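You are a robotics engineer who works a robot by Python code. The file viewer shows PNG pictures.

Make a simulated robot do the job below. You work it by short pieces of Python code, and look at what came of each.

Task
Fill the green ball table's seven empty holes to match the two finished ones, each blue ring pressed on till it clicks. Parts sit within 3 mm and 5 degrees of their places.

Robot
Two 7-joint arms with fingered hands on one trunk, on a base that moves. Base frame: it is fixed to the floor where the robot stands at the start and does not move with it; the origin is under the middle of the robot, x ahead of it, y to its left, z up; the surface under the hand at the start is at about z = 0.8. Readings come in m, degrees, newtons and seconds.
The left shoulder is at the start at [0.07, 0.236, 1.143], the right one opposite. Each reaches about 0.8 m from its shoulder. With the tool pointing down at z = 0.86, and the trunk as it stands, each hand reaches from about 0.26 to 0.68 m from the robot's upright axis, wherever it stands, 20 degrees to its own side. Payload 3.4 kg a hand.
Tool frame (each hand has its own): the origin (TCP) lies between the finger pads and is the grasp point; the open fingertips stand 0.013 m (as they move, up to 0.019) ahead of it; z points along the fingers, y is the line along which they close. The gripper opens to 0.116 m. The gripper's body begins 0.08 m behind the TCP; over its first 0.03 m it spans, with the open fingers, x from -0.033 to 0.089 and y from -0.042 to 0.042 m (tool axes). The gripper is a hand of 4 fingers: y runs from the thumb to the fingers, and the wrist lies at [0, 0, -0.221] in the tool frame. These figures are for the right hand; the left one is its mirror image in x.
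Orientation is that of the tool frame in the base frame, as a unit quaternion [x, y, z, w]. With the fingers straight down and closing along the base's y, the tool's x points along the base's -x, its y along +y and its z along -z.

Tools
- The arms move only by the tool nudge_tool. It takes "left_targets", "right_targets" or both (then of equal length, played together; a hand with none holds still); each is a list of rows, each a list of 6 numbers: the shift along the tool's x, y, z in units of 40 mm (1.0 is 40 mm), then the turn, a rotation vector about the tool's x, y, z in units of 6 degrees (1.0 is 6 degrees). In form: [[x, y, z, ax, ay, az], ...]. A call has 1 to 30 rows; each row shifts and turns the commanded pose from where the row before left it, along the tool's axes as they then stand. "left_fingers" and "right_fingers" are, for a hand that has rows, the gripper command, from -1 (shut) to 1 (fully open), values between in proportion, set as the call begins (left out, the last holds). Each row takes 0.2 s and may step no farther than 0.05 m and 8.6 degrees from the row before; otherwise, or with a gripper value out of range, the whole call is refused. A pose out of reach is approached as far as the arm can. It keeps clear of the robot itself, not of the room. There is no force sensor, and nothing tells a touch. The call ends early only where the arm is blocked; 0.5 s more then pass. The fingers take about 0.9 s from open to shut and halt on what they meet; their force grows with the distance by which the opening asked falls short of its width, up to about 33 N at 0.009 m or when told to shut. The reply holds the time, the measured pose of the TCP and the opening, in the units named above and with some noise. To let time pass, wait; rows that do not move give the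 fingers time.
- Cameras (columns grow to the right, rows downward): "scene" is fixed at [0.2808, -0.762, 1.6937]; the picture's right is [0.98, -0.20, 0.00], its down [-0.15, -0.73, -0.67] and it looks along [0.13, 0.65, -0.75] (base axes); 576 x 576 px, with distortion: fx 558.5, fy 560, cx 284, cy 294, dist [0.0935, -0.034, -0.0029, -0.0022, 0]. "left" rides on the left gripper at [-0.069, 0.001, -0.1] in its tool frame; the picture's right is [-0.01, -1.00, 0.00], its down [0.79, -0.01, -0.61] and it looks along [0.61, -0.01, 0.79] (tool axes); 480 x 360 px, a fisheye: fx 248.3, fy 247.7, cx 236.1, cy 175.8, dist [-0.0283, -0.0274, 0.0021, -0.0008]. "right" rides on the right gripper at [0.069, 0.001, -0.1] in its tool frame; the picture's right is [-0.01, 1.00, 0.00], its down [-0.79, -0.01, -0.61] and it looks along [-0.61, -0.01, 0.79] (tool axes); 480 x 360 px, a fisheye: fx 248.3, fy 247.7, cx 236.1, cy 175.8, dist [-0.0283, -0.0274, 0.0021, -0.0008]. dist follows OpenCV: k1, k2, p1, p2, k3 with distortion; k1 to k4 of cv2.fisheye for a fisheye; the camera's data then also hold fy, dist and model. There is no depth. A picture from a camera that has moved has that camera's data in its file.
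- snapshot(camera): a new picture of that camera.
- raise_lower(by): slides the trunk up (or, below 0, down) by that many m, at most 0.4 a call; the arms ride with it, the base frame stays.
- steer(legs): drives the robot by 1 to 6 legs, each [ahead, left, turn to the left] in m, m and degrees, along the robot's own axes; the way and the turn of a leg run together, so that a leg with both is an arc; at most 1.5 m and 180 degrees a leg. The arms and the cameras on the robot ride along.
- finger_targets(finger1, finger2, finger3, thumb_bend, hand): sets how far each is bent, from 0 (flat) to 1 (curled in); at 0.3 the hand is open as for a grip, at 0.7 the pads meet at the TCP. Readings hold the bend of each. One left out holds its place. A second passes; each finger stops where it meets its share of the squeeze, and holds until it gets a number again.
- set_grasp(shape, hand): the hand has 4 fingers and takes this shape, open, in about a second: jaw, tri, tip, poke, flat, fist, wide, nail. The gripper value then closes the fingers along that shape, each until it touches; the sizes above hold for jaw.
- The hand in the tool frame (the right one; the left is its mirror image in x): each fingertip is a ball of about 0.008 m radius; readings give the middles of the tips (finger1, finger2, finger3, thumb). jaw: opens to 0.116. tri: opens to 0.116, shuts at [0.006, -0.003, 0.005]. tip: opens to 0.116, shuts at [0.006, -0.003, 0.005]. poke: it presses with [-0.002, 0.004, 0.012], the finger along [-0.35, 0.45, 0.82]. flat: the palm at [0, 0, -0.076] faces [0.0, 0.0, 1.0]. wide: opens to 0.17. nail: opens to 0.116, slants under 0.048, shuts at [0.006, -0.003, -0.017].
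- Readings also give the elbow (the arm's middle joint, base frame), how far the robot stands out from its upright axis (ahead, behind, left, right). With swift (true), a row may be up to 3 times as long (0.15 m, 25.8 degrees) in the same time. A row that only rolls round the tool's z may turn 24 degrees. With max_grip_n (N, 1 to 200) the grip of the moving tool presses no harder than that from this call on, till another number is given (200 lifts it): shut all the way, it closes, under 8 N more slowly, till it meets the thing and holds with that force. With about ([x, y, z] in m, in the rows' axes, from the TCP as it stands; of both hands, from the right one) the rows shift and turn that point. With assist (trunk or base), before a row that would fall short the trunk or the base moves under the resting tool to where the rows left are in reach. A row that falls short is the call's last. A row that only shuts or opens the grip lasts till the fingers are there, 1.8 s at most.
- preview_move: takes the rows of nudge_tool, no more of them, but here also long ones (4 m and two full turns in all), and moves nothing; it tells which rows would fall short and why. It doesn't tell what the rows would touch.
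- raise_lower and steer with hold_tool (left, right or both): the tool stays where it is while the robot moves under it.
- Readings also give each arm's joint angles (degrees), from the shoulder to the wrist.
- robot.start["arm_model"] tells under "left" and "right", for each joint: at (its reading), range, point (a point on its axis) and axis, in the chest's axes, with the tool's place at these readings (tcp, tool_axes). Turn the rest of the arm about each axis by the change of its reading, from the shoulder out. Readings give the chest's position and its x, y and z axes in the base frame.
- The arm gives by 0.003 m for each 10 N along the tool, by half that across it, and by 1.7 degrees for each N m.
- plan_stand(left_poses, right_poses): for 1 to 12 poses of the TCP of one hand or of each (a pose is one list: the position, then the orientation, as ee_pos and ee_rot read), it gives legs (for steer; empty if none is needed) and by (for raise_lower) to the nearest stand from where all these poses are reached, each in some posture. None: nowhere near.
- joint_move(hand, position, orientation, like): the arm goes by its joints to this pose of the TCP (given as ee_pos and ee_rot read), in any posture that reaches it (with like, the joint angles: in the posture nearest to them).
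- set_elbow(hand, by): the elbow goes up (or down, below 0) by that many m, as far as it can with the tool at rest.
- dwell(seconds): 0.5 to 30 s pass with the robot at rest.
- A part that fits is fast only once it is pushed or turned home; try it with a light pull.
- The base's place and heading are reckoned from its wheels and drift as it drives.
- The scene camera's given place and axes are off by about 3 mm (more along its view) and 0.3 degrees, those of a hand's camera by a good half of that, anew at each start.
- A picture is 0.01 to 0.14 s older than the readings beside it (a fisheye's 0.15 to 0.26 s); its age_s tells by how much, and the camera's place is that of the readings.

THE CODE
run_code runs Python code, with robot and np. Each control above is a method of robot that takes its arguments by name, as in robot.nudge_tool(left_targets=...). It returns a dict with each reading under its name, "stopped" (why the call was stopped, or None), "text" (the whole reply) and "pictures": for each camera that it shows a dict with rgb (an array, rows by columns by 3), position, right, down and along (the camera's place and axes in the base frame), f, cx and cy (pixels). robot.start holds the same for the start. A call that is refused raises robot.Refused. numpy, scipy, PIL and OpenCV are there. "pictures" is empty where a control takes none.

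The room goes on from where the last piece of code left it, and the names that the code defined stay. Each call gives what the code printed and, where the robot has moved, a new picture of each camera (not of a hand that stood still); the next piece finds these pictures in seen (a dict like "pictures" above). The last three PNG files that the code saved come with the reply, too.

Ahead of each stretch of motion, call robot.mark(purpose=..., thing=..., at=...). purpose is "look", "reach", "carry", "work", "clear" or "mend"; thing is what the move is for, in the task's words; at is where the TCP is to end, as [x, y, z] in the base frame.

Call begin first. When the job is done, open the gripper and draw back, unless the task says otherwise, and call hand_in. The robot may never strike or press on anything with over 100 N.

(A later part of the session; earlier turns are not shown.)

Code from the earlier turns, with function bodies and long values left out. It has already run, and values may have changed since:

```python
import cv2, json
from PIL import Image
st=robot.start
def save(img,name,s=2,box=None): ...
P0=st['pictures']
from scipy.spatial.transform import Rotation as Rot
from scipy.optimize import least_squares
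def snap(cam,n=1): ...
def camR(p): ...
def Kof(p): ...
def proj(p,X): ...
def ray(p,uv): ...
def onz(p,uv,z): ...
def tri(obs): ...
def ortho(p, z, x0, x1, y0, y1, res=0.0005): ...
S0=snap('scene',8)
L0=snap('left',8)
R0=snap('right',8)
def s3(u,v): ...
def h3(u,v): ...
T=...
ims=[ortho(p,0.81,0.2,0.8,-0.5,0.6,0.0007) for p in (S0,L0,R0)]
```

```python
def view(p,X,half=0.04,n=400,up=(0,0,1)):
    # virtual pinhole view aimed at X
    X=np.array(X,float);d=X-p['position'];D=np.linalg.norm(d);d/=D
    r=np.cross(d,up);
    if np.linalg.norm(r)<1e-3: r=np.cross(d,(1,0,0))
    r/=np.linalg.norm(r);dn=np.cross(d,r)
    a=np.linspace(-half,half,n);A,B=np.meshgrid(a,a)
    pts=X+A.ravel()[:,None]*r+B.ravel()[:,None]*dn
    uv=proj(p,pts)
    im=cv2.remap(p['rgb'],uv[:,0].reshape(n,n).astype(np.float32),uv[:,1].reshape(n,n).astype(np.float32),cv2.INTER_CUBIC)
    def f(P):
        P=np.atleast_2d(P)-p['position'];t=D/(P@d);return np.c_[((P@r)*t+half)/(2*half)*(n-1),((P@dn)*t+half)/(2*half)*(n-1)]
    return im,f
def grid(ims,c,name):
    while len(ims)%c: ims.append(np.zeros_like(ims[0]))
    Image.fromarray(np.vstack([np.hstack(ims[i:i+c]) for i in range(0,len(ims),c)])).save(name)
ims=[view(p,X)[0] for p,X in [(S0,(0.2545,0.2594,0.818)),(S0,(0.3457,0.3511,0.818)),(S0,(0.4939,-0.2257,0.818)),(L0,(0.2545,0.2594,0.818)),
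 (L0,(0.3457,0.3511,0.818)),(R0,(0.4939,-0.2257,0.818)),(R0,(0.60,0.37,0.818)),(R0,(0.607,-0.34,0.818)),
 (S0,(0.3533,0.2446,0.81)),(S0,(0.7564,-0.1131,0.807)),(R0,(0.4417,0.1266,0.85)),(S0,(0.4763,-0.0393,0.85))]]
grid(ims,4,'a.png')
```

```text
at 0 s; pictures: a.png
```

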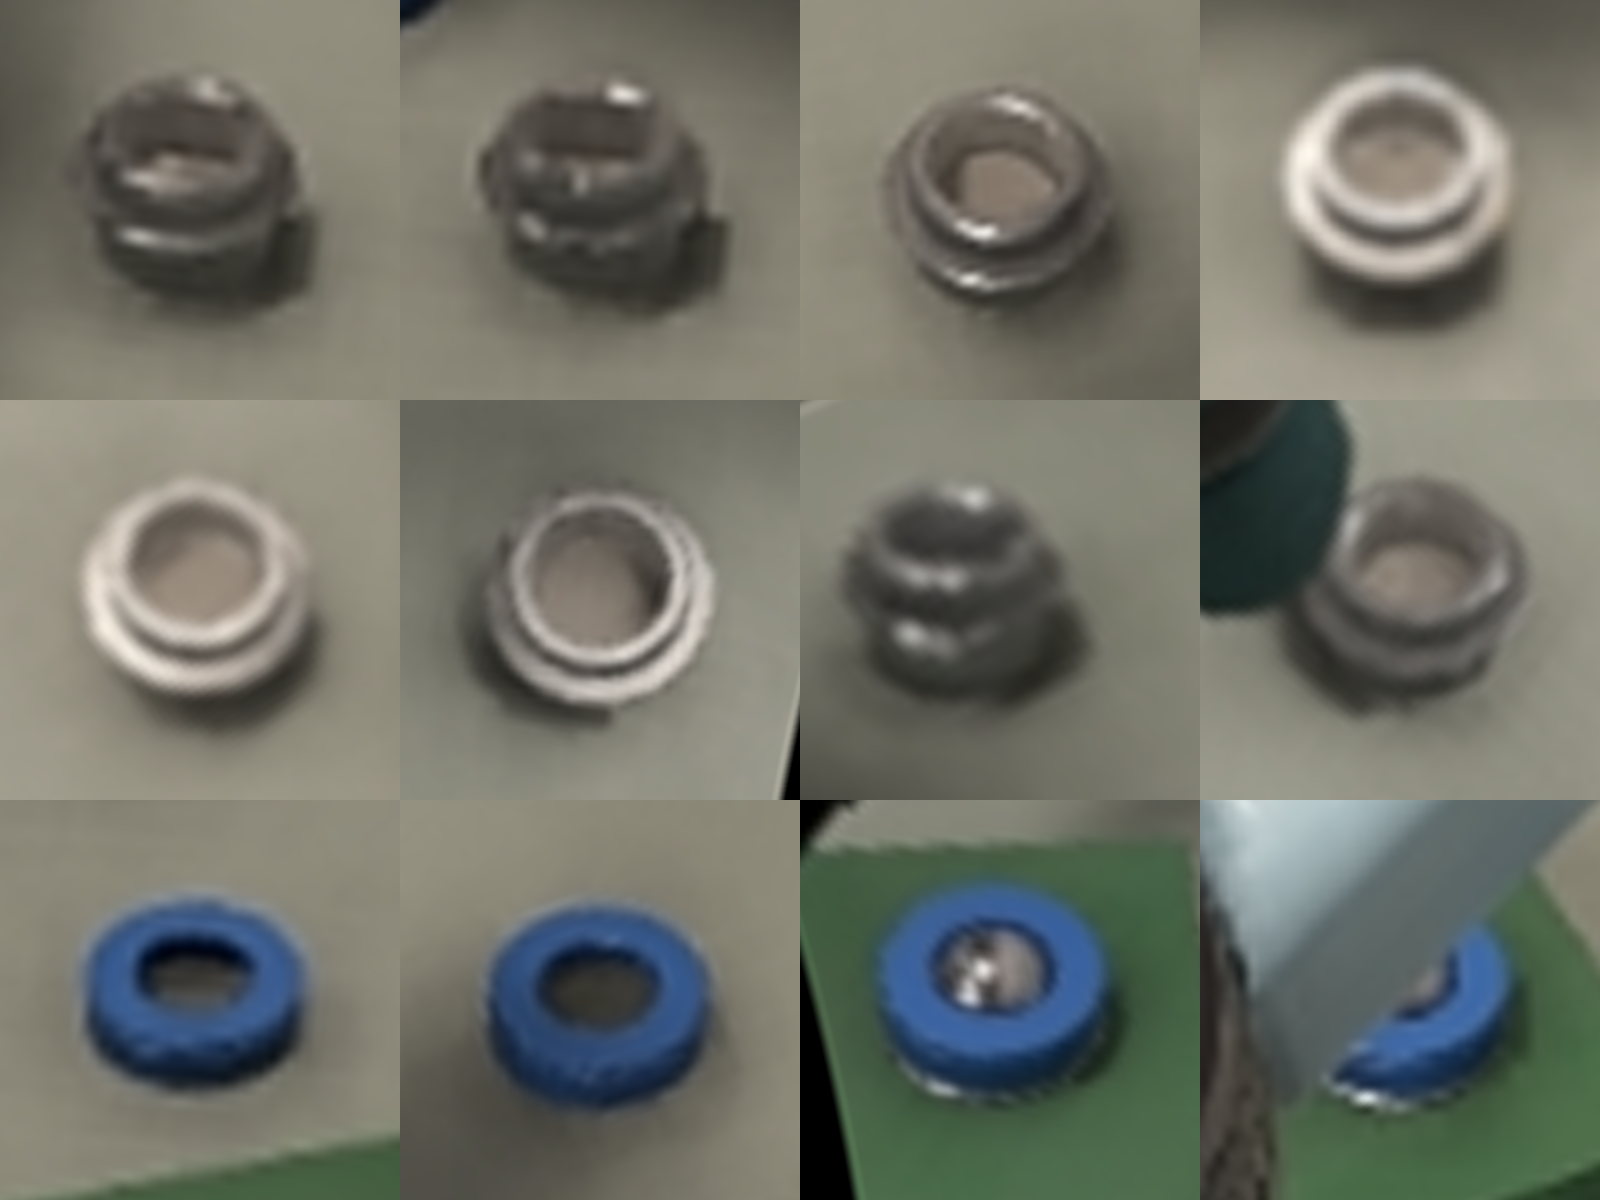

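```python
print('edge S',onz(S0,[(100,148),(144,272),(172,345),(200,425),(247,570)],0.802).round(3))
print('edge L',onz(L0,[h3(410,628),h3(825,570),h3(1400,470)],0.802).round(3))
print('base',onz(S0,[(103,495),(103,423),(190,387),(207,440),(212,500),(205,520)],0.27).round(3))
save(S0['rgb'],'a.png',3,(0,100,300,576))
import time
ps=[];qs=[]
for i in range(10):
    r=robot.snapshot(camera='right');p=r['pictures']['right'];ps.append(np.r_[p['position'],p['along'],p['right']])
print(np.std(ps,0), r.keys())
def quat(yaw): # yaw 0: tool x = -base x
    return (Rot.from_euler('z',yaw,degrees=True)*Rot.from_quat([0,1,0,0])).as_quat().round(5).tolist()
for name,P in dict(ringG=(0.756,-0.113,0.812),ball3=(0.757,-0.197,0.817),ball4=(0.697,-0.238,0.817),cupD=(0.607,-0.34,0.83),ringF=(0.611,-0.182,0.812),h02=(0.323,-0.071,0.86),h01=(0.305,0.012,0.86),h11=(0.383,0.028,0.86),h21=(0.459,0.044,0.86)).items():
    print(name,robot.plan_stand(right_poses=[list(P)+quat(0)])['text'])
```

```text
edge S [[ 0.058  0.64   0.802]
 [ 0.153  0.144  0.802]
 [ 0.198 -0.069  0.802]
 [ 0.235 -0.254  0.802]
 [ 0.279 -0.502  0.802]]
edge L [[ 0.09   0.478  0.802]
 [ 0.153  0.18   0.802]
 [ 0.26  -0.37   0.802]]
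base [[-0.053 -0.096  0.27 ]
 [-0.056  0.112  0.27 ]
 [ 0.19   0.179  0.27 ]
 [ 0.221 -0.001  0.27 ]
 [ 0.216 -0.168  0.27 ]
 [ 0.194 -0.214  0.27 ]]
[0.00000000e+00 2.77555756e-17 2.22044605e-16 0.00000000e+00
 0.00000000e+00 1.11022302e-16 1.73472348e-18 0.00000000e+00
 2.16840434e-19] dict_keys(['stopped', 'text', 'taken', 'pictures'])
ringG legs: [[0.225, -0.075, 0.0], [0.0, 0.0, 15.0]]
by: 0.0
ball3 legs: [[0.225, -0.075, 0.0], [0.0, 0.0, 15.0]]
by: 0.0
ball4 legs: [[0.15, 0.0, 0.0], [0.0, 0.0, 15.0]]
by: 0.0
cupD legs: [[0.15, 0.0, 0.0]]
by: 0.0
ringF legs: [[0.15, 0.0, 0.0]]
by: 0.0
h02 legs: []
by: 0.0
h01 legs: []
by: 0.0
h11 legs: []
by: 0.0
h21 legs: [[0.0, 0.075, 0.0]]
by: 0.0
at 0 s; pictures: scene, a.png
```

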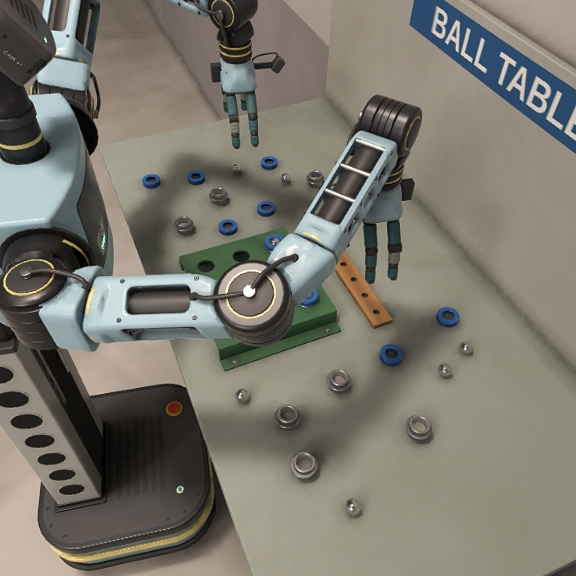

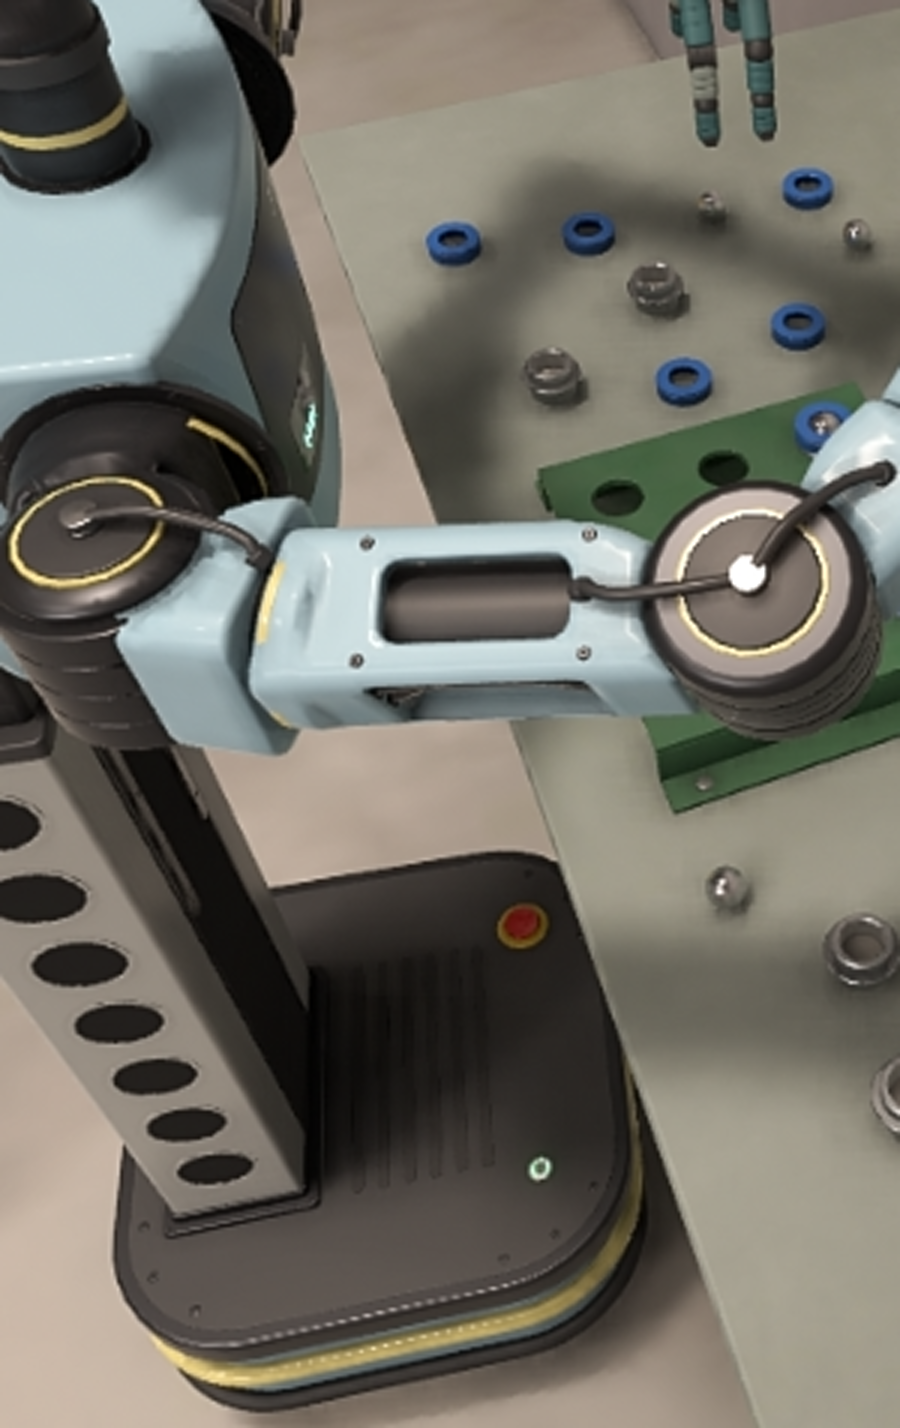

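```python
RD=Rot.from_quat([0,1,0,0])
def Ry(yaw): return Rot.from_euler('z',yaw,degrees=True)*RD
CMD={h:[np.array(st[h+'_ee_pos']),Rot.from_quat(st[h+'_ee_rot'])] for h in('left','right')}
def rowsfrom(p0,R0_,poses):
    rows=[];p=np.array(p0,float);R=R0_
    for P,Q in poses:
        P=np.array(P,float)
        rows.append(list(R.inv().apply(P-p)/0.04)+list(np.degrees((R.inv()*Q).as_rotvec())/6)); p=P;R=Q
    return [[float(x) for x in r] for r in rows]
def prev(h,poses):
    r=robot.preview_move(**{h+'_targets':rowsfrom(*CMD[h],poses)}); return r
r=prev('right',[((0.494,-0.226,0.9),Ry(0)),((0.494,-0.226,0.83),Ry(0))]);print(r)
r=prev('right',[((0.607,-0.34,0.9),Ry(0)),((0.607,-0.34,0.83),Ry(0))]);print(r)
r=prev('right',[((0.756,-0.113,0.9),Ry(0)),((0.756,-0.113,0.83),Ry(0))]);print(r)
print(tri([(L0,h3(1262,797)),(S0,(110,268))]))
```

```text
{'stopped': None, 'text': 'every row is in reach\nright fingertips at the last pose, as now bent (base frame): [[0.473, -0.161, 0.824], [0.511, -0.161, 0.824], [0.511, -0.293, 0.824], [0.473, -0.293, 0.824]]', 'every row is in reach': '', 'right fingertips at the last pose, as now bent (base frame)': [[0.473, -0.161, 0.824], [0.511, -0.161, 0.824], [0.511, -0.293, 0.824], [0.473, -0.293, 0.824]], 'pictures': {}}
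{'stopped': None, 'text': 'every row is in reach\nright fingertips at the last pose, as now bent (base frame): [[0.586, -0.275, 0.824], [0.624, -0.275, 0.824], [0.624, -0.407, 0.824], [0.586, -0.407, 0.824]]', 'every row is in reach': '', 'right fingertips at the last pose, as now bent (base frame)': [[0.586, -0.275, 0.824], [0.624, -0.275, 0.824], [0.624, -0.407, 0.824], [0.586, -0.407, 0.824]], 'pictures': {}}
{'stopped': None, 'text': 'right hand would fall short: row 1, 2 (row 1: the arm is stretched; short by 0.155 m and 0.0 degrees; no clear posture reaches the last pose from here; it does with the base 0.2 m ahead and 0.0 to the left; with assist the robot looks for a place from which the rows are in reach)\nright fingertips at the last pose, as now bent (base frame): [[0.735, -0.048, 0.824], [0.773, -0.048, 0.824], [0.773, -0.18, 0.824], [0.735, -0.18, 0.824]]', 'right hand would fall short': 'row 1, 2 (row 1: the arm is stretched; short by 0.155 m and 0.0 degrees; no clear posture reaches the last pose from here; it does with the base 0.2 m ahead and 0.0 to the left; with assist the robot looks for a place from which the rows are in reach)', 'right fingertips at the last pose, as now bent (base frame)': [[0.735, -0.048, 0.824], [0.773, -0.048, 0.824], [0.773, -0.18, 0.824], [0.735, -0.18, 0.824]], 'pictures': {}}
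(array([ 0.13998565, -0.06961721,  1.01980158]), [array([-2.8,  6.2]), array([6.5, 4.4])])
at 0 s; pictures: scene
```

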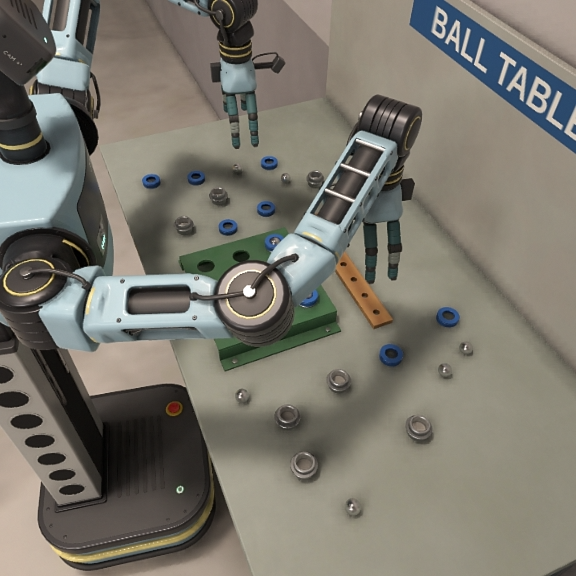

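```python
def est_cmd(h,n=14):
    rng=np.random.default_rng(1);D=[]
    for i in range(n):
        s=rng.uniform(-1,1,3)*(0.02 if i<4 else 0.35)
        r=robot.preview_move(**{h+'_targets':[list(map(float,s/0.04))+[0,0,0]]})
        t=np.array(r[h+' fingertips at the last pose, as now bent (base frame)']);D.append((s,t.mean(0)))
    p0,R=CMD[h]
    def f(x):
        Q=Rot.from_rotvec(x[3:])*R
        return np.concatenate([p0+x[:3]+Q.apply(s+np.array([0,0,0.005]))-t for s,t in D])
    o=least_squares(f,np.zeros(6));print(h,o.x[:3].round(4),np.degrees(o.x[3:]).round(2),np.std(o.fun))
    return [p0+o.x[:3],Rot.from_rotvec(o.x[3:])*R]
for h in CMD: CMD[h]=est_cmd(h);print(CMD[h][0],CMD[h][1].as_quat())
ang=np.radians(11.8);U=np.array([np.cos(ang),np.sin(ang)]);V=np.array([-np.sin(ang),np.cos(ang)])
H={(i,j):np.array([0.3826,0.028])+U*0.08*(i-1)-V*0.085*(j-1) for i in range(3) for j in range(3)}
parts=dict(right=dict(cupC=(0.494,-0.226),cupD=(0.607,-0.34),cupE=(0.39,-0.27),cupF=(0.40,-0.365),ball5=(0.457,-0.45),ball6=(0.318,-0.218),ringF=(0.611,-0.182),ball4=(0.697,-0.238)),
 left=dict(cupA=(0.2545,0.259),cupB=(0.346,0.351),cupG=(0.60,0.37),ball7=(0.65,0.275),ball2=(0.52,0.39),ball1=(0.407,0.46),ringA=(0.353,0.245),ringB=(0.451,0.293),ringC=(0.494,0.469),ringD=(0.299,0.447),ringE=(0.18,0.45)))
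for h in parts:
    for k,xy in list(parts[h].items())+[(k,v) for k,v in H.items() if k not in[(2,0),(2,2)]]:
        z=0.81 if isinstance(k,str) else 0.85
        r=prev(h,[((*xy,0.92),Ry(0)),((*xy,z),Ry(0))]);print(h,k,np.round(xy,3),r['text'].split('\n')[0][:230])
```

```text
left [ 0.0003 -0.0007  0.0009] [ 0.08  0.05 -0.06] 0.0002407447386616664
[0.3962243  0.25962005 1.06834677] [-4.61367181e-04  9.99999706e-01 -3.12359777e-04  5.26900229e-04]
right [-0.0017 -0.0014 -0.0008] [ 0.   -0.01  0.05] 0.00023846584914437492
[ 0.5531712  -0.12983786  1.05975086] [5.29245722e-04 9.99999271e-01 3.43124253e-05 1.08433265e-03]
right cupC [ 0.494 -0.226] every row is in reach
right cupD [ 0.607 -0.34 ] every row is in reach
right cupE [ 0.39 -0.27] every row is in reach
right cupF [ 0.4   -0.365] every row is in reach
right ball5 [ 0.457 -0.45 ] every row is in reach
right ball6 [ 0.318 -0.218] every row is in reach
right ringF [ 0.611 -0.182] every row is in reach
right ball4 [ 0.697 -0.238] right hand would fall short: row 1, 2 (row 1: the arm is stretched; short by 0.079 m and 0.0 degrees; no clear posture reaches the last pose from here; it does with the base 0.1 m ahead and 0.0 to the left; it does with the tool t
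right (0, 0) [0.287 0.095] right hand would fall short: row 1, 2 (row 1: the arm would meet the robot's body; short by 0.007 m and 0.0 degrees; another posture of the arm reaches the last pose; with assist the robot looks for a place from which the rows are
right (0, 1) [0.304 0.012] every row is in reach
right (0, 2) [ 0.322 -0.072] every row is in reach
right (1, 0) [0.365 0.111] every row is in reach
right (1, 1) [0.383 0.028] every row is in reach
right (1, 2) [ 0.4   -0.055] every row is in reach
right (2, 1) [0.461 0.044] every row is in reach
left cupA [0.254 0.259] left hand would fall short: row 1, 2 (row 1: joint 4 at its end (1 is at the shoulder); short by 0.064 m and 0.0 degrees; the last pose is in reach with the trunk moved by 0.05 m; with assist the robot looks for a place from which
left cupB [0.346 0.351] every row is in reach
left cupG [0.6  0.37] left hand would fall short: row 1, 2 (row 1: joint 1, 2 at its end (1 is at the shoulder); short by 0.005 m and 0.0 degrees; another posture of the arm reaches the last pose; with assist the robot looks for a place from which the 
left ball7 [0.65  0.275] left hand would fall short: row 1, 2 (row 1: joint 1, 2 at its end (1 is at the shoulder); short by 0.074 m and 0.0 degrees; the last pose is in reach with the trunk moved by -0.1 m; with assist the robot looks for a place from wh
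left ball2 [0.52 0.39] every row is in reach
left ball1 [0.407 0.46 ] every row is in reach
left ringA [0.353 0.245] every row is in reach
left ringB [0.451 0.293] every row is in reach
left ringC [0.494 0.469] every row is in reach
left ringD [0.299 0.447] every row is in reach
left ringE [0.18 0.45] every row is in reach
left (0, 0) [0.287 0.095] left hand would fall short: row 2 (row 2: joint 1, 2 at its end (1 is at the shoulder); short by 0.013 m and 0.0 degrees; another posture of the arm reaches the last pose; with assist the robot looks for a place from which the row
left (0, 1) [0.304 0.012] left hand would fall short: row 1, 2 (row 1: joint 1, 2 at its end (1 is at the shoulder); short by 0.066 m and 0.0 degrees; another posture of the arm reaches the last pose; with assist the robot looks for a place from which the 
left (0, 2) [ 0.322 -0.072] left hand would fall short: row 1, 2 (row 1: joint 1, 2 at its end (1 is at the shoulder); short by 0.152 m and 0.0 degrees; another posture of the arm reaches the last pose; with assist the robot looks for a place from which the 
left (1, 0) [0.365 0.111] every row is in reach
left (1, 1) [0.383 0.028] left hand would fall short: row 1, 2 (row 1: joint 1, 2 at its end (1 is at the shoulder); short by 0.059 m and 0.0 degrees; another posture of the arm reaches the last pose; with assist the robot looks for a place from which the 
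left (1, 2) [ 0.4   -0.055] left hand would fall short: row 1, 2 (row 1: joint 1, 2 at its end (1 is at the shoulder); short by 0.148 m and 0.0 degrees; another posture of the arm reaches the last pose; with assist the robot looks for a place from which the 
left (2, 1) [0.461 0.044] left hand would fall short: row 1, 2 (row 1: joint 1, 2 at its end (1 is at the shoulder); short by 0.071 m and 0.0 degrees; another posture of the arm reaches the last pose; with assist the robot looks for a place from which the
at 0 s; pictures: scene
```

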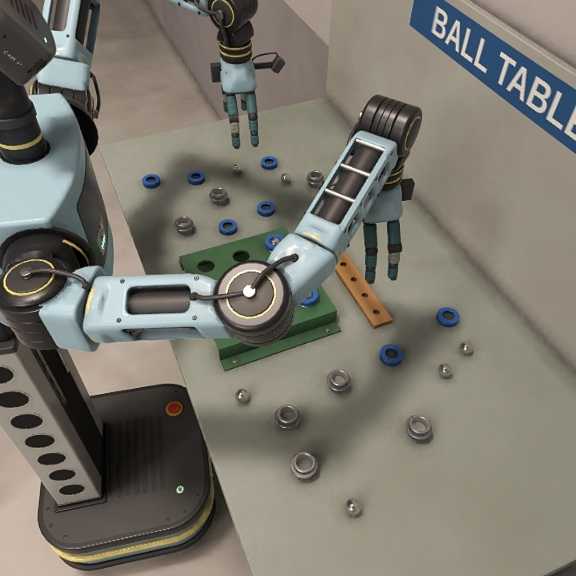

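```python
AM=st['arm_model']
def fk(h,q):
    m=AM[h];R=np.eye(3);t=np.zeros(3);pts=[]
    for i in range(7):
        a=np.array(m['axis'][i]);a/=np.linalg.norm(a);p=np.array(m['point'][i]);pts.append(R@p+t)
        Ri=Rot.from_rotvec(a*np.radians(q[i]-m['at'][i])).as_matrix()
        t=R@(p-Ri@p)+t;R=R@Ri
    return R@np.array(m['tcp'])+t,R@np.array(m['tool_axes']).T,np.array(pts)
def ik(h,P,Q,q0,elz=None,stand=(0,0,0),cz=1.1436):
    Rb=Rot.from_euler('z',stand[2],degrees=True)
    Pc=Rb.inv().apply(np.array(P)-[stand[0],stand[1],cz])-[0.004,0,0];Qc=(Rb.inv()*Q).as_matrix();rg=np.array(AM[h]['range'])
    def f(q):
        p,R,pts=fk(h,q);e=[(p-Pc)*1000,Rot.from_matrix(R@Qc.T).as_rotvec()*300,(q-q0)*0.002]
        if elz is not None:e.append([(pts[3][2]-elz)*20])
        return np.concatenate(e)
    o=least_squares(f,np.clip(q0,rg[:,0]+1,rg[:,1]-1),bounds=(rg[:,0],rg[:,1]))
    return o.x,np.linalg.norm(o.fun[:6]),fk(h,o.x)[2][3]
np.set_printoptions(suppress=True,linewidth=160,precision=4)
qR=np.array(AM['right']['at'])
print('right')
for k,xy in list(parts['right'].items())[:7]+[(k,H[k]) for k in[(0,1),(0,2),(1,1),(1,2),(2,1)]]:
    q,e,el=ik('right',(*xy,0.84),Ry(12),qR);print(k,q.round(0),round(e,1),el.round(2))
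print('left')
best=None
for q0 in ([90,40,70,80,90,90,0],[90,40,-70,80,90,90,0],[90,40,70,80,-90,-90,0],[90,40,70,80,-90,90,0],[90,40,70,80,90,-90,0],[90,40,-70,80,-90,90,0]):
    q,e,el=ik('left',(0.346,0.351,0.9),Ry(12),np.array(q0,float),elz=0.03);print(q0,q.round(0),round(e,1),el.round(2))
```

```text
right
cupC [  68.   48.  -76.   95. -104.   89.  123.] 0.0 [ 0.26 -0.42 -0.07]
cupD [  74.   35.  -74.   47. -104.   86.   89.] 0.0 [ 0.3  -0.37 -0.06]
cupE [  67.   71.  -81.  122. -103.   83.  129.] 0.0 [ 0.18 -0.49 -0.04]
cupF [ 70.  82. -84. 114. -98.  79. 111.] 0.0 [ 0.13 -0.5  -0.02]
ball5 [ 69.  76. -79.  90. -95.  80.  92.] 0.0 [ 0.16 -0.5  -0.03]
ball6 [  66.   71.  -84.  138. -108.   85.  146.] 0.0 [ 0.17 -0.49 -0.04]
ringF [  75.   19.  -76.   49. -106.   87.  106.] 0.0 [ 0.33 -0.3  -0.06]
(0, 1) [  57.   16.  -79.  117. -119.  104.  172.] 0.0 [ 0.3  -0.29 -0.14]
(0, 2) [  64.   36.  -83.  127. -112.   96.  166.] 0.0 [ 0.28 -0.37 -0.1 ]
(1, 1) [  68.   13.  -83.   99. -111.   95.  162.] 0.0 [ 0.32 -0.27 -0.1 ]
(1, 2) [  67.   29.  -81.  108. -110.   94.  155.] 0.0 [ 0.3  -0.34 -0.1 ]
(2, 1) [  71.    5.  -81.   77. -110.   92.  148.] 0.0 [ 0.33 -0.23 -0.08]
left
[90, 40, 70, 80, 90, 90, 0] [143. -12. 146. 141.  90.  31. 172.] 68.3 [0.25 0.19 0.2 ]
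[90, 40, -70, 80, 90, 90, 0] [ 16.  97. -23. 129. -89.  80. -41.] 0.0 [0.09 0.51 0.03]
[90, 40, 70, 80, -90, -90, 0] [ 140.  -23.  143.  129. -118.  -45.   29.] 0.1 [0.25 0.14 0.18]
[90, 40, 70, 80, -90, 90, 0] [-66.  87.  62. 129. -94.  88. -41.] 0.0 [ 0.08  0.51 -0.01]
[90, 40, 70, 80, 90, -90, 0] [-66.  87.  62. 129.  86. -88. 139.] 0.0 [ 0.08  0.51 -0.01]
[90, 40, -70, 80, -90, 90, 0] [ 16.  97. -23. 129. -89.  80. -41.] 0.0 [0.09 0.51 0.03]
at 0 s; pictures: none, as the robot has not moved
```

```python
qL=np.array([72,50,-80,100,-100,88,-30.])
for stand in[(0,0,0),(0.10,0,12)]:
  print(stand)
  for k,xy in list(parts['left'].items())+[(k,H[k]) for k in[(0,0),(0,1),(1,0),(1,1),(1,2),(2,1)]]:
    q,e,el=ik('left',(*xy,0.83),Ry(12),qL,stand=stand);print(' L',k,q.round(0),round(e,1),el.round(2))
stand=(0.10,0,12)
for k,xy in list(parts['right'].items())+[('ringG',(0.756,-0.113)),('ball3',(0.757,-0.197))]+[(k,H[k]) for k in[(1,1),(1,2),(2,1)]]:
    q,e,el=ik('right',(*xy,0.83),Ry(12),qR,stand=stand);print(' R',k,q.round(0),round(e,1),el.round(2))
for k,xy in [(k,H[k]) for k in[(0,0),(0,1),(1,0),(1,1),(2,1)]]+list(parts['left'].items()):
    print(k,robot.plan_stand(left_poses=[[*map(float,xy),0.85 if not isinstance(k,str) else 0.81]+quat(12)])['text'].replace('\n',' '))
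```

```text
(0, 0, 0)
 L cupA [ -14.   64.   -8.  144. -121.   99.  -27.] 22.9 [ 0.06  0.48 -0.12]
 L cupB [  67.   90.  -85.  126. -101.   75.  -40.] 0.0 [ 0.09  0.51 -0.01]
 L cupG [ 75.  38. -79.  46. -99.  83. -70.] 0.0 [ 0.29  0.38 -0.05]
 L ball7 [ 81.  10. -90.  11. -90.  80. -76.] 6.4 [ 0.34  0.25 -0.04]
 L ball2 [ 71.  60. -79.  78. -98.  82. -60.] 0.0 [ 0.22  0.46 -0.05]
 L ball1 [ 68.  86. -83. 100. -94.  75. -63.] 0.0 [ 0.11  0.51 -0.01]
 L ringA [  66.   72.  -84.  130. -106.   82.  -19.] 0.0 [ 0.17  0.49 -0.04]
 L ringB [  69.   64.  -81.  106. -101.   83.  -37.] 0.0 [ 0.2   0.47 -0.05]
 L ringC [ 69.  68. -79.  75. -95.  81. -71.] 0.0 [ 0.19  0.48 -0.04]
 L ringD [ 68. 107. -90. 124. -97.  69. -60.] 0.0 [0.02 0.51 0.02]
 L ringE [  65.  133.  -99.  139. -100.   60.  -71.] 0.0 [-0.09  0.46  0.07]
 L (0, 0) [  63.   42.  -87.  135. -115.   93.   13.] 0.0 [ 0.26  0.4  -0.1 ]
 L (0, 1) [  65.   23.  -87.  121. -113.   95.   18.] 0.0 [ 0.31  0.32 -0.11]
 L (1, 0) [  67.   43.  -84.  122. -110.   90.   -0.] 0.0 [ 0.27  0.4  -0.08]
 L (1, 1) [  69.   25.  -85.  108. -110.   92.    4.] 0.0 [ 0.31  0.33 -0.09]
 L (1, 2) [  70.    7.  -86.   90. -109.   91.    4.] 0.0 [ 0.33  0.24 -0.09]
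 L (2, 1) [  72.   23.  -84.   92. -107.   89.  -10.] 0.0 [ 0.32  0.32 -0.08]
(0.1, 0, 12)
 L cupA [ -10.   44.  -19.  144. -136.  115.  -40.] 59.7 [ 0.06  0.42 -0.2 ]
 L cupB [  65.   87.  -86.  137. -106.   77.  -38.] 0.0 [ 0.11  0.51 -0.02]
 L cupG [  74.   40.  -81.   71. -101.   85.  -59.] 0.0 [ 0.29  0.39 -0.06]
 L ball7 [  76.   20.  -82.   55. -102.   85.  -55.] 0.0 [ 0.33  0.3  -0.06]
 L ball2 [  70.   58.  -81.   94. -101.   83.  -53.] 0.0 [ 0.23  0.45 -0.05]
 L ball1 [ 67.  84. -83. 112. -98.  77. -61.] 0.0 [ 0.12  0.5  -0.02]
 L ringA [  64.   66.  -86.  141. -112.   86.  -15.] 0.0 [ 0.19  0.47 -0.06]
 L ringB [  68.   60.  -83.  118. -105.   85.  -31.] 0.0 [ 0.22  0.46 -0.06]
 L ringC [ 69.  67. -80.  91. -98.  81. -66.] 0.0 [ 0.19  0.48 -0.04]
 L ringD [  66.  106.  -90.  133. -101.   69.  -61.] 0.0 [0.02 0.51 0.02]
 L ringE [ -8. 145. -61. 144. -82.  10. -74.] 1.5 [0.11 0.41 0.21]
 L (0, 0) [  59.   29.  -93.  142. -121.  100.   21.] 0.0 [ 0.28  0.34 -0.13]
 L (0, 1) [  60.    9.  -93.  127. -118.  101.   26.] 0.0 [ 0.3   0.25 -0.14]
 L (1, 0) [  65.   32.  -89.  131. -114.   94.    7.] 0.0 [ 0.29  0.36 -0.1 ]
 L (1, 1) [  66.   13.  -90.  117. -113.   96.   12.] 0.0 [ 0.32  0.27 -0.11]
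 L (1, 2) [  67.   -4.  -90.   99. -113.   95.   12.] 0.0 [ 0.32  0.19 -0.11]
 L (2, 1) [  69.   13.  -87.  103. -110.   92.   -2.] 0.0 [ 0.32  0.27 -0.09]
 R cupC [  68.   84.  -88.  131. -104.   77.  139.] 0.0 [ 0.12 -0.51 -0.02]
 R cupD [ 69.  82. -83.  99. -95.  77. 108.] 0.0 [ 0.13 -0.5  -0.02]
 R cupE [-12. 127. -29. 144. -95.  37. 139.] 27.2 [ 0.12 -0.46  0.15]
 R cupF [  74.  124. -102.  140. -104.   68.  108.] 0.0 [-0.06 -0.48  0.03]
 R ball5 [  79.  117. -101.  118.  -95.   70.   91.] 0.0 [-0.03 -0.49  0.01]
 R ball6 [ -30.   35.    5.  144. -140.  115.  118.] 84.5 [-0.02 -0.39 -0.21]
 R ringF [  66.   61.  -77.  103. -103.   85.  131.] 0.0 [ 0.21 -0.46 -0.06]
 R ball4 [  68.   54.  -74.   77. -102.   85.  112.] 0.0 [ 0.24 -0.44 -0.06]
 R ringG [  74.   24.  -75.   45. -106.   86.  110.] 0.0 [ 0.32 -0.32 -0.06]
 R ball3 [  73.   35.  -74.   50. -105.   86.  104.] 0.0 [ 0.3  -0.37 -0.06]
 R (1, 1) [  34.   22.  -65.  127. -135.  115.  172.] 8.3 [ 0.23 -0.31 -0.21]
 R (1, 2) [  39.   44.  -65.  138. -124.  106.  172.] 0.0 [ 0.21 -0.41 -0.16]
 R (2, 1) [  58.   25.  -76.  113. -117.  100.  172.] 0.0 [ 0.29 -0.33 -0.13]
(0, 0) legs: [] by: 0.0
(0, 1) legs: [] by: 0.0
(1, 0) legs: [] by: 0.0
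(1, 1) legs: [] by: 0.0
(2, 1) legs: [] by: 0.0
cupA legs: [] by: 0.1
cupB legs: [] by: 0.0
cupG legs: [[0.15, 0.0, 0.0]] by: 0.0
ball7 legs: [[0.15, 0.0, 0.0]] by: 0.0
ball2 legs: [[0.075, 0.0, 0.0]] by: 0.0
ball1 legs: [] by: 0.0
ringA legs: [] by: 0.0
ringB legs: [] by: 0.0
ringC legs: [[0.075, 0.0, 0.0]] by: 0.0
ringD legs: [] by: 0.0
ringE legs: [] by: 0.0
at 0 s; pictures: scene
```

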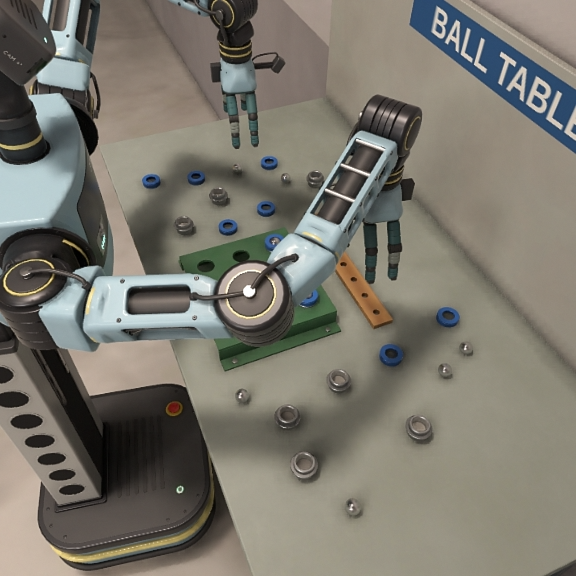

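```python
from scipy.interpolate import BSpline
from scipy.spatial.transform import Slerp
LOG=[]
def curve(ctrl):
    c=np.array(ctrl,float);n=len(c);k=min(2,n-1)
    t=np.r_[[0]*k,np.linspace(0,1,n-k+1),[1]*k];return BSpline(t,c,k)(np.linspace(0,1,600))
def steps(L,v0,v1,vmax=0.046,acc=0.016,nmin=1):
    for n in range(nmin,31):
        i=np.arange(n);v=np.minimum(np.minimum(v0+acc*i,v1+acc*(n-1-i)),vmax)
        if v.sum()>=L-1e-9: break
    return v*L/v.sum()
def path(h,ctrl,Q=None,v0=0.016,v1=0.012,vmax=0.046,nmin=1,start=None):
    p0,R=start if start is not None else CMD[h];Q=R if Q is None else Q
    c=curve([p0]+[np.array(x,float) for x in ctrl]);s=np.r_[0,np.cumsum(np.linalg.norm(np.diff(c,axis=0),axis=1))]
    a=np.degrees((R.inv()*Q).magnitude());nmin=max(nmin,int(np.ceil(a/7.5)))
    d=np.cumsum(steps(max(s[-1],1e-6),v0,v1,vmax,nmin=nmin));n=len(d);sl=Slerp([0,1],Rot.concatenate([R,Q]))
    return [(np.array([np.interp(x,s,c[:,j]) for j in range(3)]),sl((i+1)/n)) for i,x in enumerate(d)]
def gv(w): return float(np.clip(w/0.058-1,-1,1))
LAST={}
def show(r,hs):
    for h in hs:
        e=np.array(r[h+'_ee_pos'])-CMD[h][0];dr=np.degrees((Rot.from_quat(r[h+'_ee_rot'])*CMD[h][1].inv()).as_rotvec())
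        print(h,'t',r['time'],'pos',r[h+'_ee_pos'],'err mm',(e*1000).round(1),'rot',dr.round(2),'w',r[h+'_grip_width'],'stop',r['stopped'])
        print('   tips',(np.array(r[h+'_fingertips'])*1000).round(1).tolist(),'q',r[h+'_joint angles'],'chest z',r['chest position'][2])
def go(left=None,right=None,lw=None,rw=None,check=True,**kw):
    P={h:p for h,p in(('left',left),('right',right)) if p is not None};n=max(len(p) for p in P.values());a={}
    for h,p in P.items():
        p=list(p)+[p[-1]]*(n-len(p));a[h+'_targets']=rowsfrom(*CMD[h],p)
    if check:
        t=robot.preview_move(**a)['text']
        if not t.startswith('every row'): print('NOT MOVED:',t);raise RuntimeError('reach')
    if lw is not None:a['left_fingers']=gv(lw)
    if rw is not None:a['right_fingers']=gv(rw)
    r=robot.nudge_tool(**a,**kw)
    for h,p in P.items(): CMD[h]=[np.array(p[-1][0]),p[-1][1]]
    LOG.append((r,{h:(CMD[h][0].copy(),CMD[h][1]) for h in CMD}));LAST['r']=r
    show(r,P)
    if r['stopped']: print(r['text'])
    return r
QR=Ry(45);QL=Ry(12)
tgt=np.array([0.4939,-0.2257,0.882])
robot.mark(purpose='reach',thing='cup',at=tgt.tolist())
r=go(right=path('right',[tgt+[0,0,0.08],tgt],QR),rw=0.044)
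print(r['text'])
R1=snap('right',6);S1=snap('scene',6)
save(R1['rgb'],'a.png',3);save(S1['rgb'],'b.png',4,(160,200,480,480))
```

```text
right t 2.5 pos [0.4942, -0.2249, 0.8827] err mm [0.3 0.8 0.7] rot [-0.09  0.21 -0.33] w 0.0438 stop None
   tips [[18.0, 30.2, 3.7], [-18.5, 30.7, 4.1], [-19.5, -30.6, 3.7], [19.2, -30.0, 5.0]] q [80.2, 50.1, -83.8, 97.6, -96.4, 89.5, 92.4] chest z 1.1413
time: 2.5
left_ee_pos: [0.3979, 0.2604, 1.0689]
left_ee_rot: [-0.001, 1.0, -0.001, 0.0]
left_grip_width: 0.1157
left_shape: jaw
left_bend: [0.3, 0.3, 0.3, 0.3]
left_fingertips: [[-0.0183, 0.0659, 0.0049], [0.0192, 0.0666, 0.005], [0.0189, -0.0666, 0.0052], [-0.0184, -0.0659, 0.0051]]
left_joint angles: [-16.2, 130.6, 31.0, 115.3, -51.0, 81.8, -50.6]
left_elbow: [0.1474, 0.4329, 1.3146]
right_ee_pos: [0.4942, -0.2249, 0.8827]
right_ee_rot: [-0.38, 0.925, 0.0, -0.002]
right_grip_width: 0.0438
right_shape: jaw
right_bend: [0.55, 0.55, 0.55, 0.55]
right_fingertips: [[0.018, 0.0302, 0.0037], [-0.0185, 0.0307, 0.0041], [-0.0195, -0.0306, 0.0037], [0.0192, -0.03, 0.005]]
right_joint angles: [80.2, 50.1, -83.8, 97.6, -96.4, 89.5, 92.4]
right_elbow: [0.2617, -0.4281, 1.1089]
right joints allow a turn about the tool's z of: [80.0, -260.0]
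trunk travel left (down, up): [-0.65, 0.29]
robot x, y, heading: [0.0022, 0.0011, 0.2]
stands out: [0.559, 0.263, 0.512, 0.495]
chest position: [0.0031, 0.0001, 1.1413]
chest axes: [[1.0, 0.0, -0.0025], [0.0, 1.0, -0.0001], [0.0025, 0.0001, 1.0]]
at 2 s; pictures: scene, right, a.png, b.png
```

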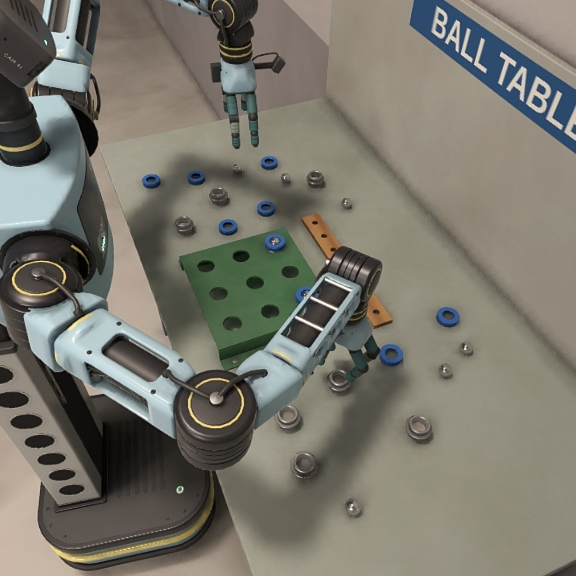

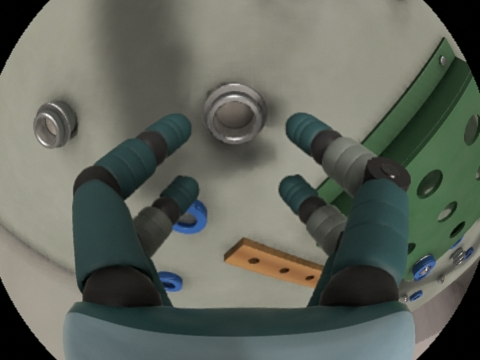

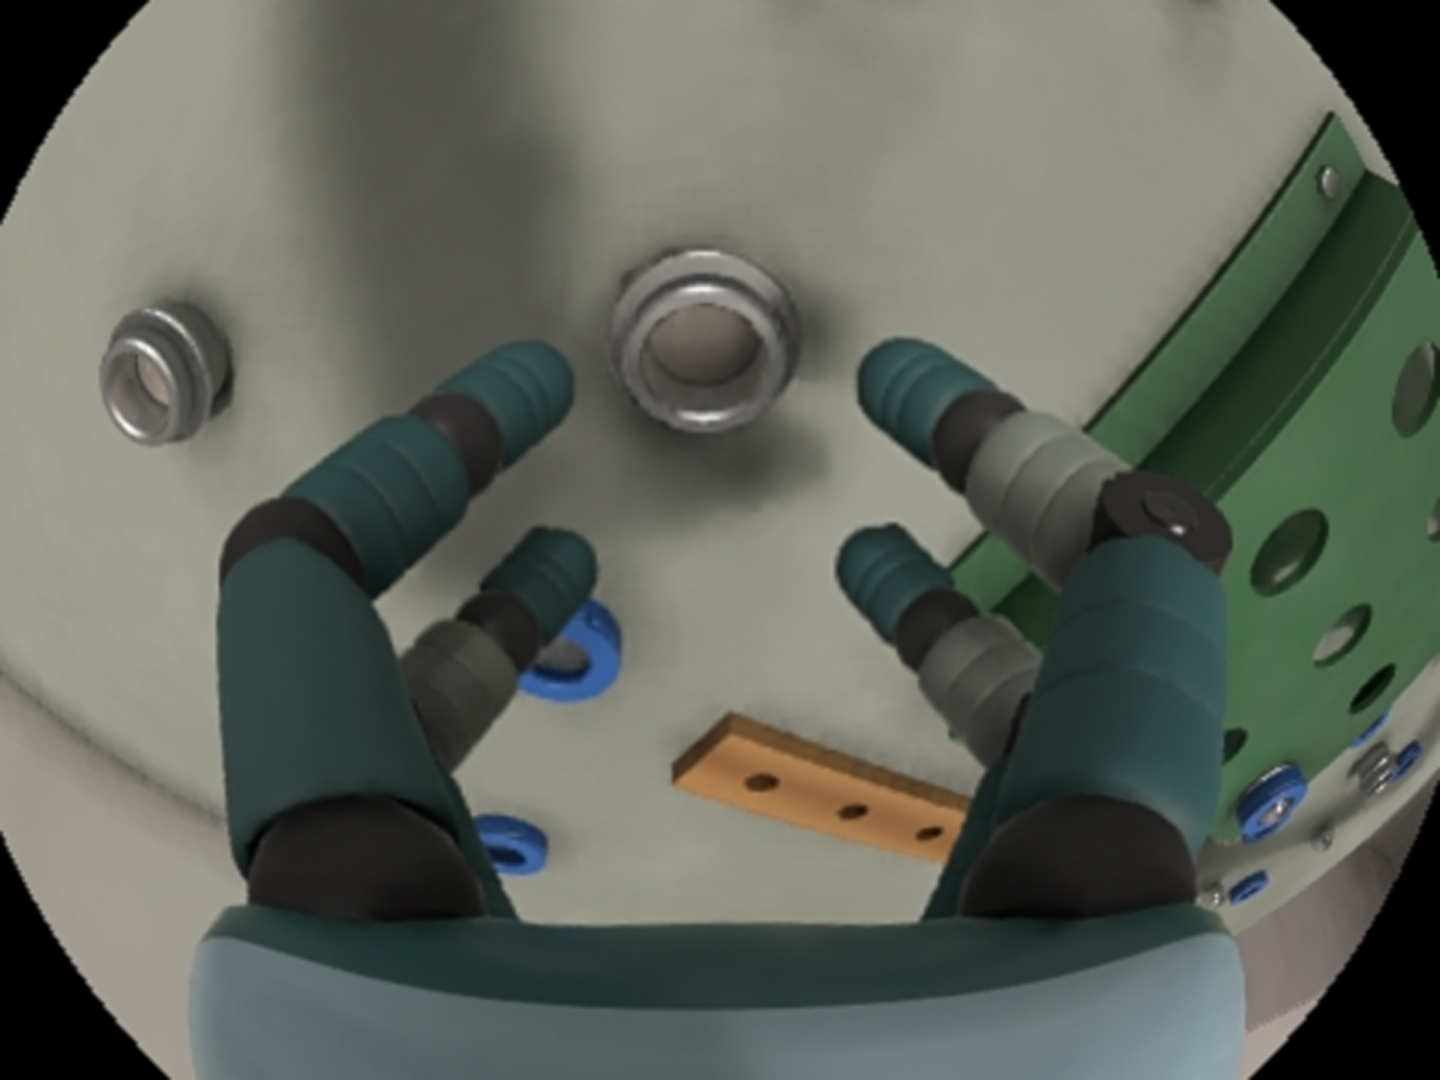

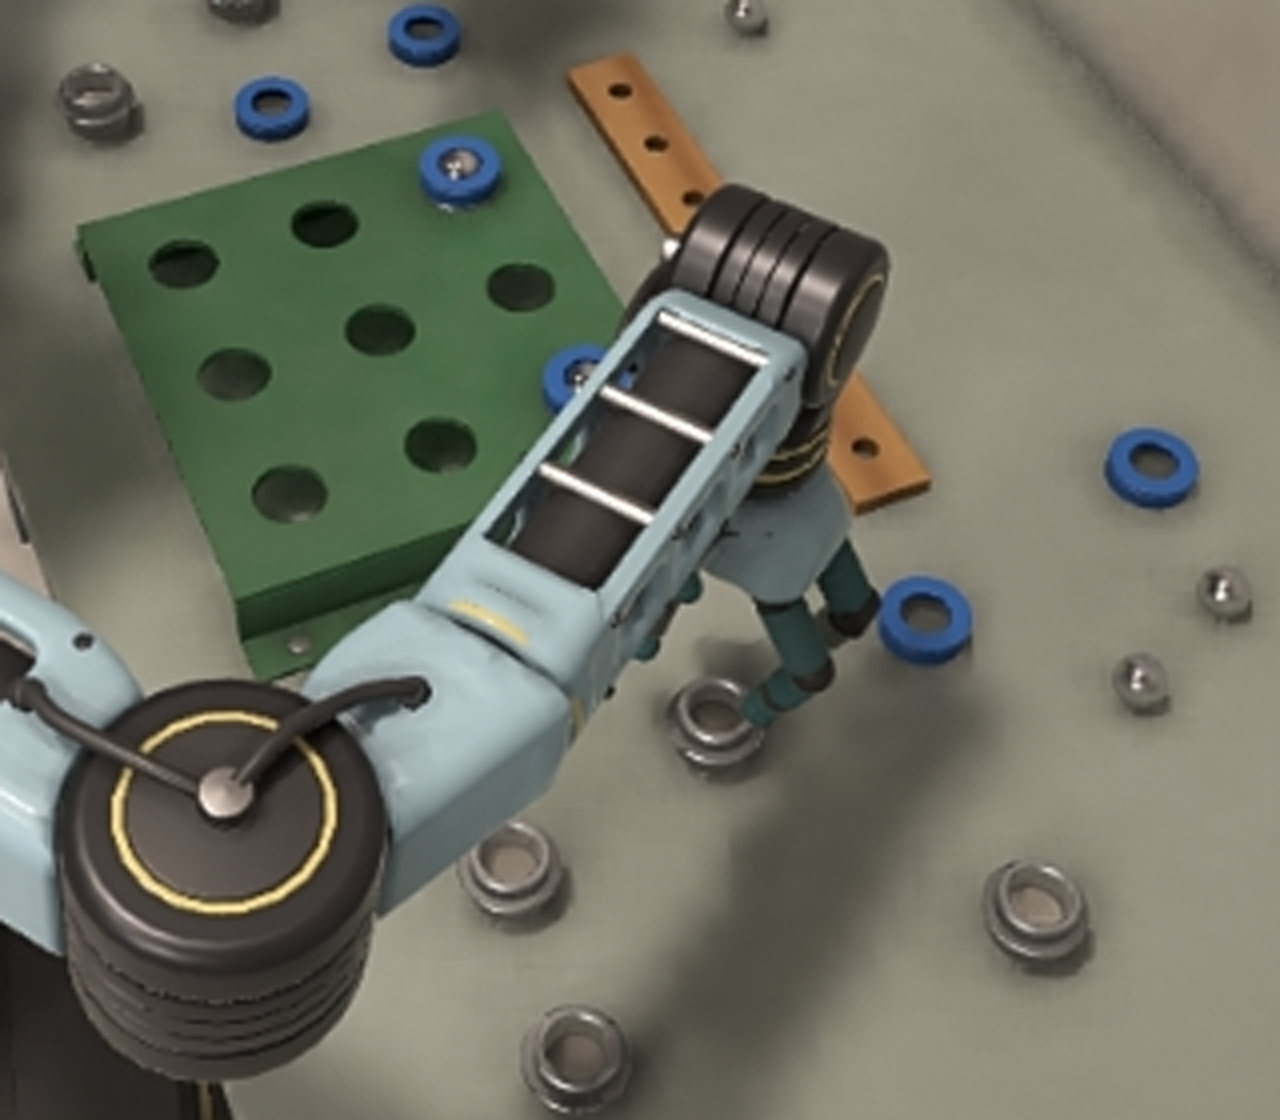

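```python
a,_=view(R1,(0.4939,-0.2257,0.82),0.03,800)
b,_=view(R1,(0.607,-0.34,0.82),0.03,800)
c,_=view(R1,(*H[(1,2)],0.84),0.03,800)
d,_=view(R1,(0.4417,0.1266,0.85),0.03,800)
grid([a,b,c,d],2,'a.png')
for p,r in((R0,st),(R1,LAST['r'])):
    Q=Rot.from_quat(r['right_ee_rot']);print(Q.inv().apply(p['position']-r['right_ee_pos']),(Q.inv().as_matrix()@camR(p)).round(4).tolist())
print(CMD['right'][1].inv().apply(R1['position']-CMD['right'][0]))
Image.fromarray(ortho(S1,0.841,0.22,0.54,-0.15,0.2,0.0003)).save('b.png')
```

```text
[ 0.0699  0.0002 -0.099 ] [[-0.0079, -0.7956, -0.6058], [1.0, -0.0055, -0.0059], [0.0013, -0.6058, 0.7956]]
[ 0.0705  0.0006 -0.0983] [[-0.0083, -0.7942, -0.6075], [1.0, -0.0061, -0.0056], [0.0008, -0.6076, 0.7943]]
[ 0.0694  0.0012 -0.0993]
at 2 s; pictures: a.png, b.png
```

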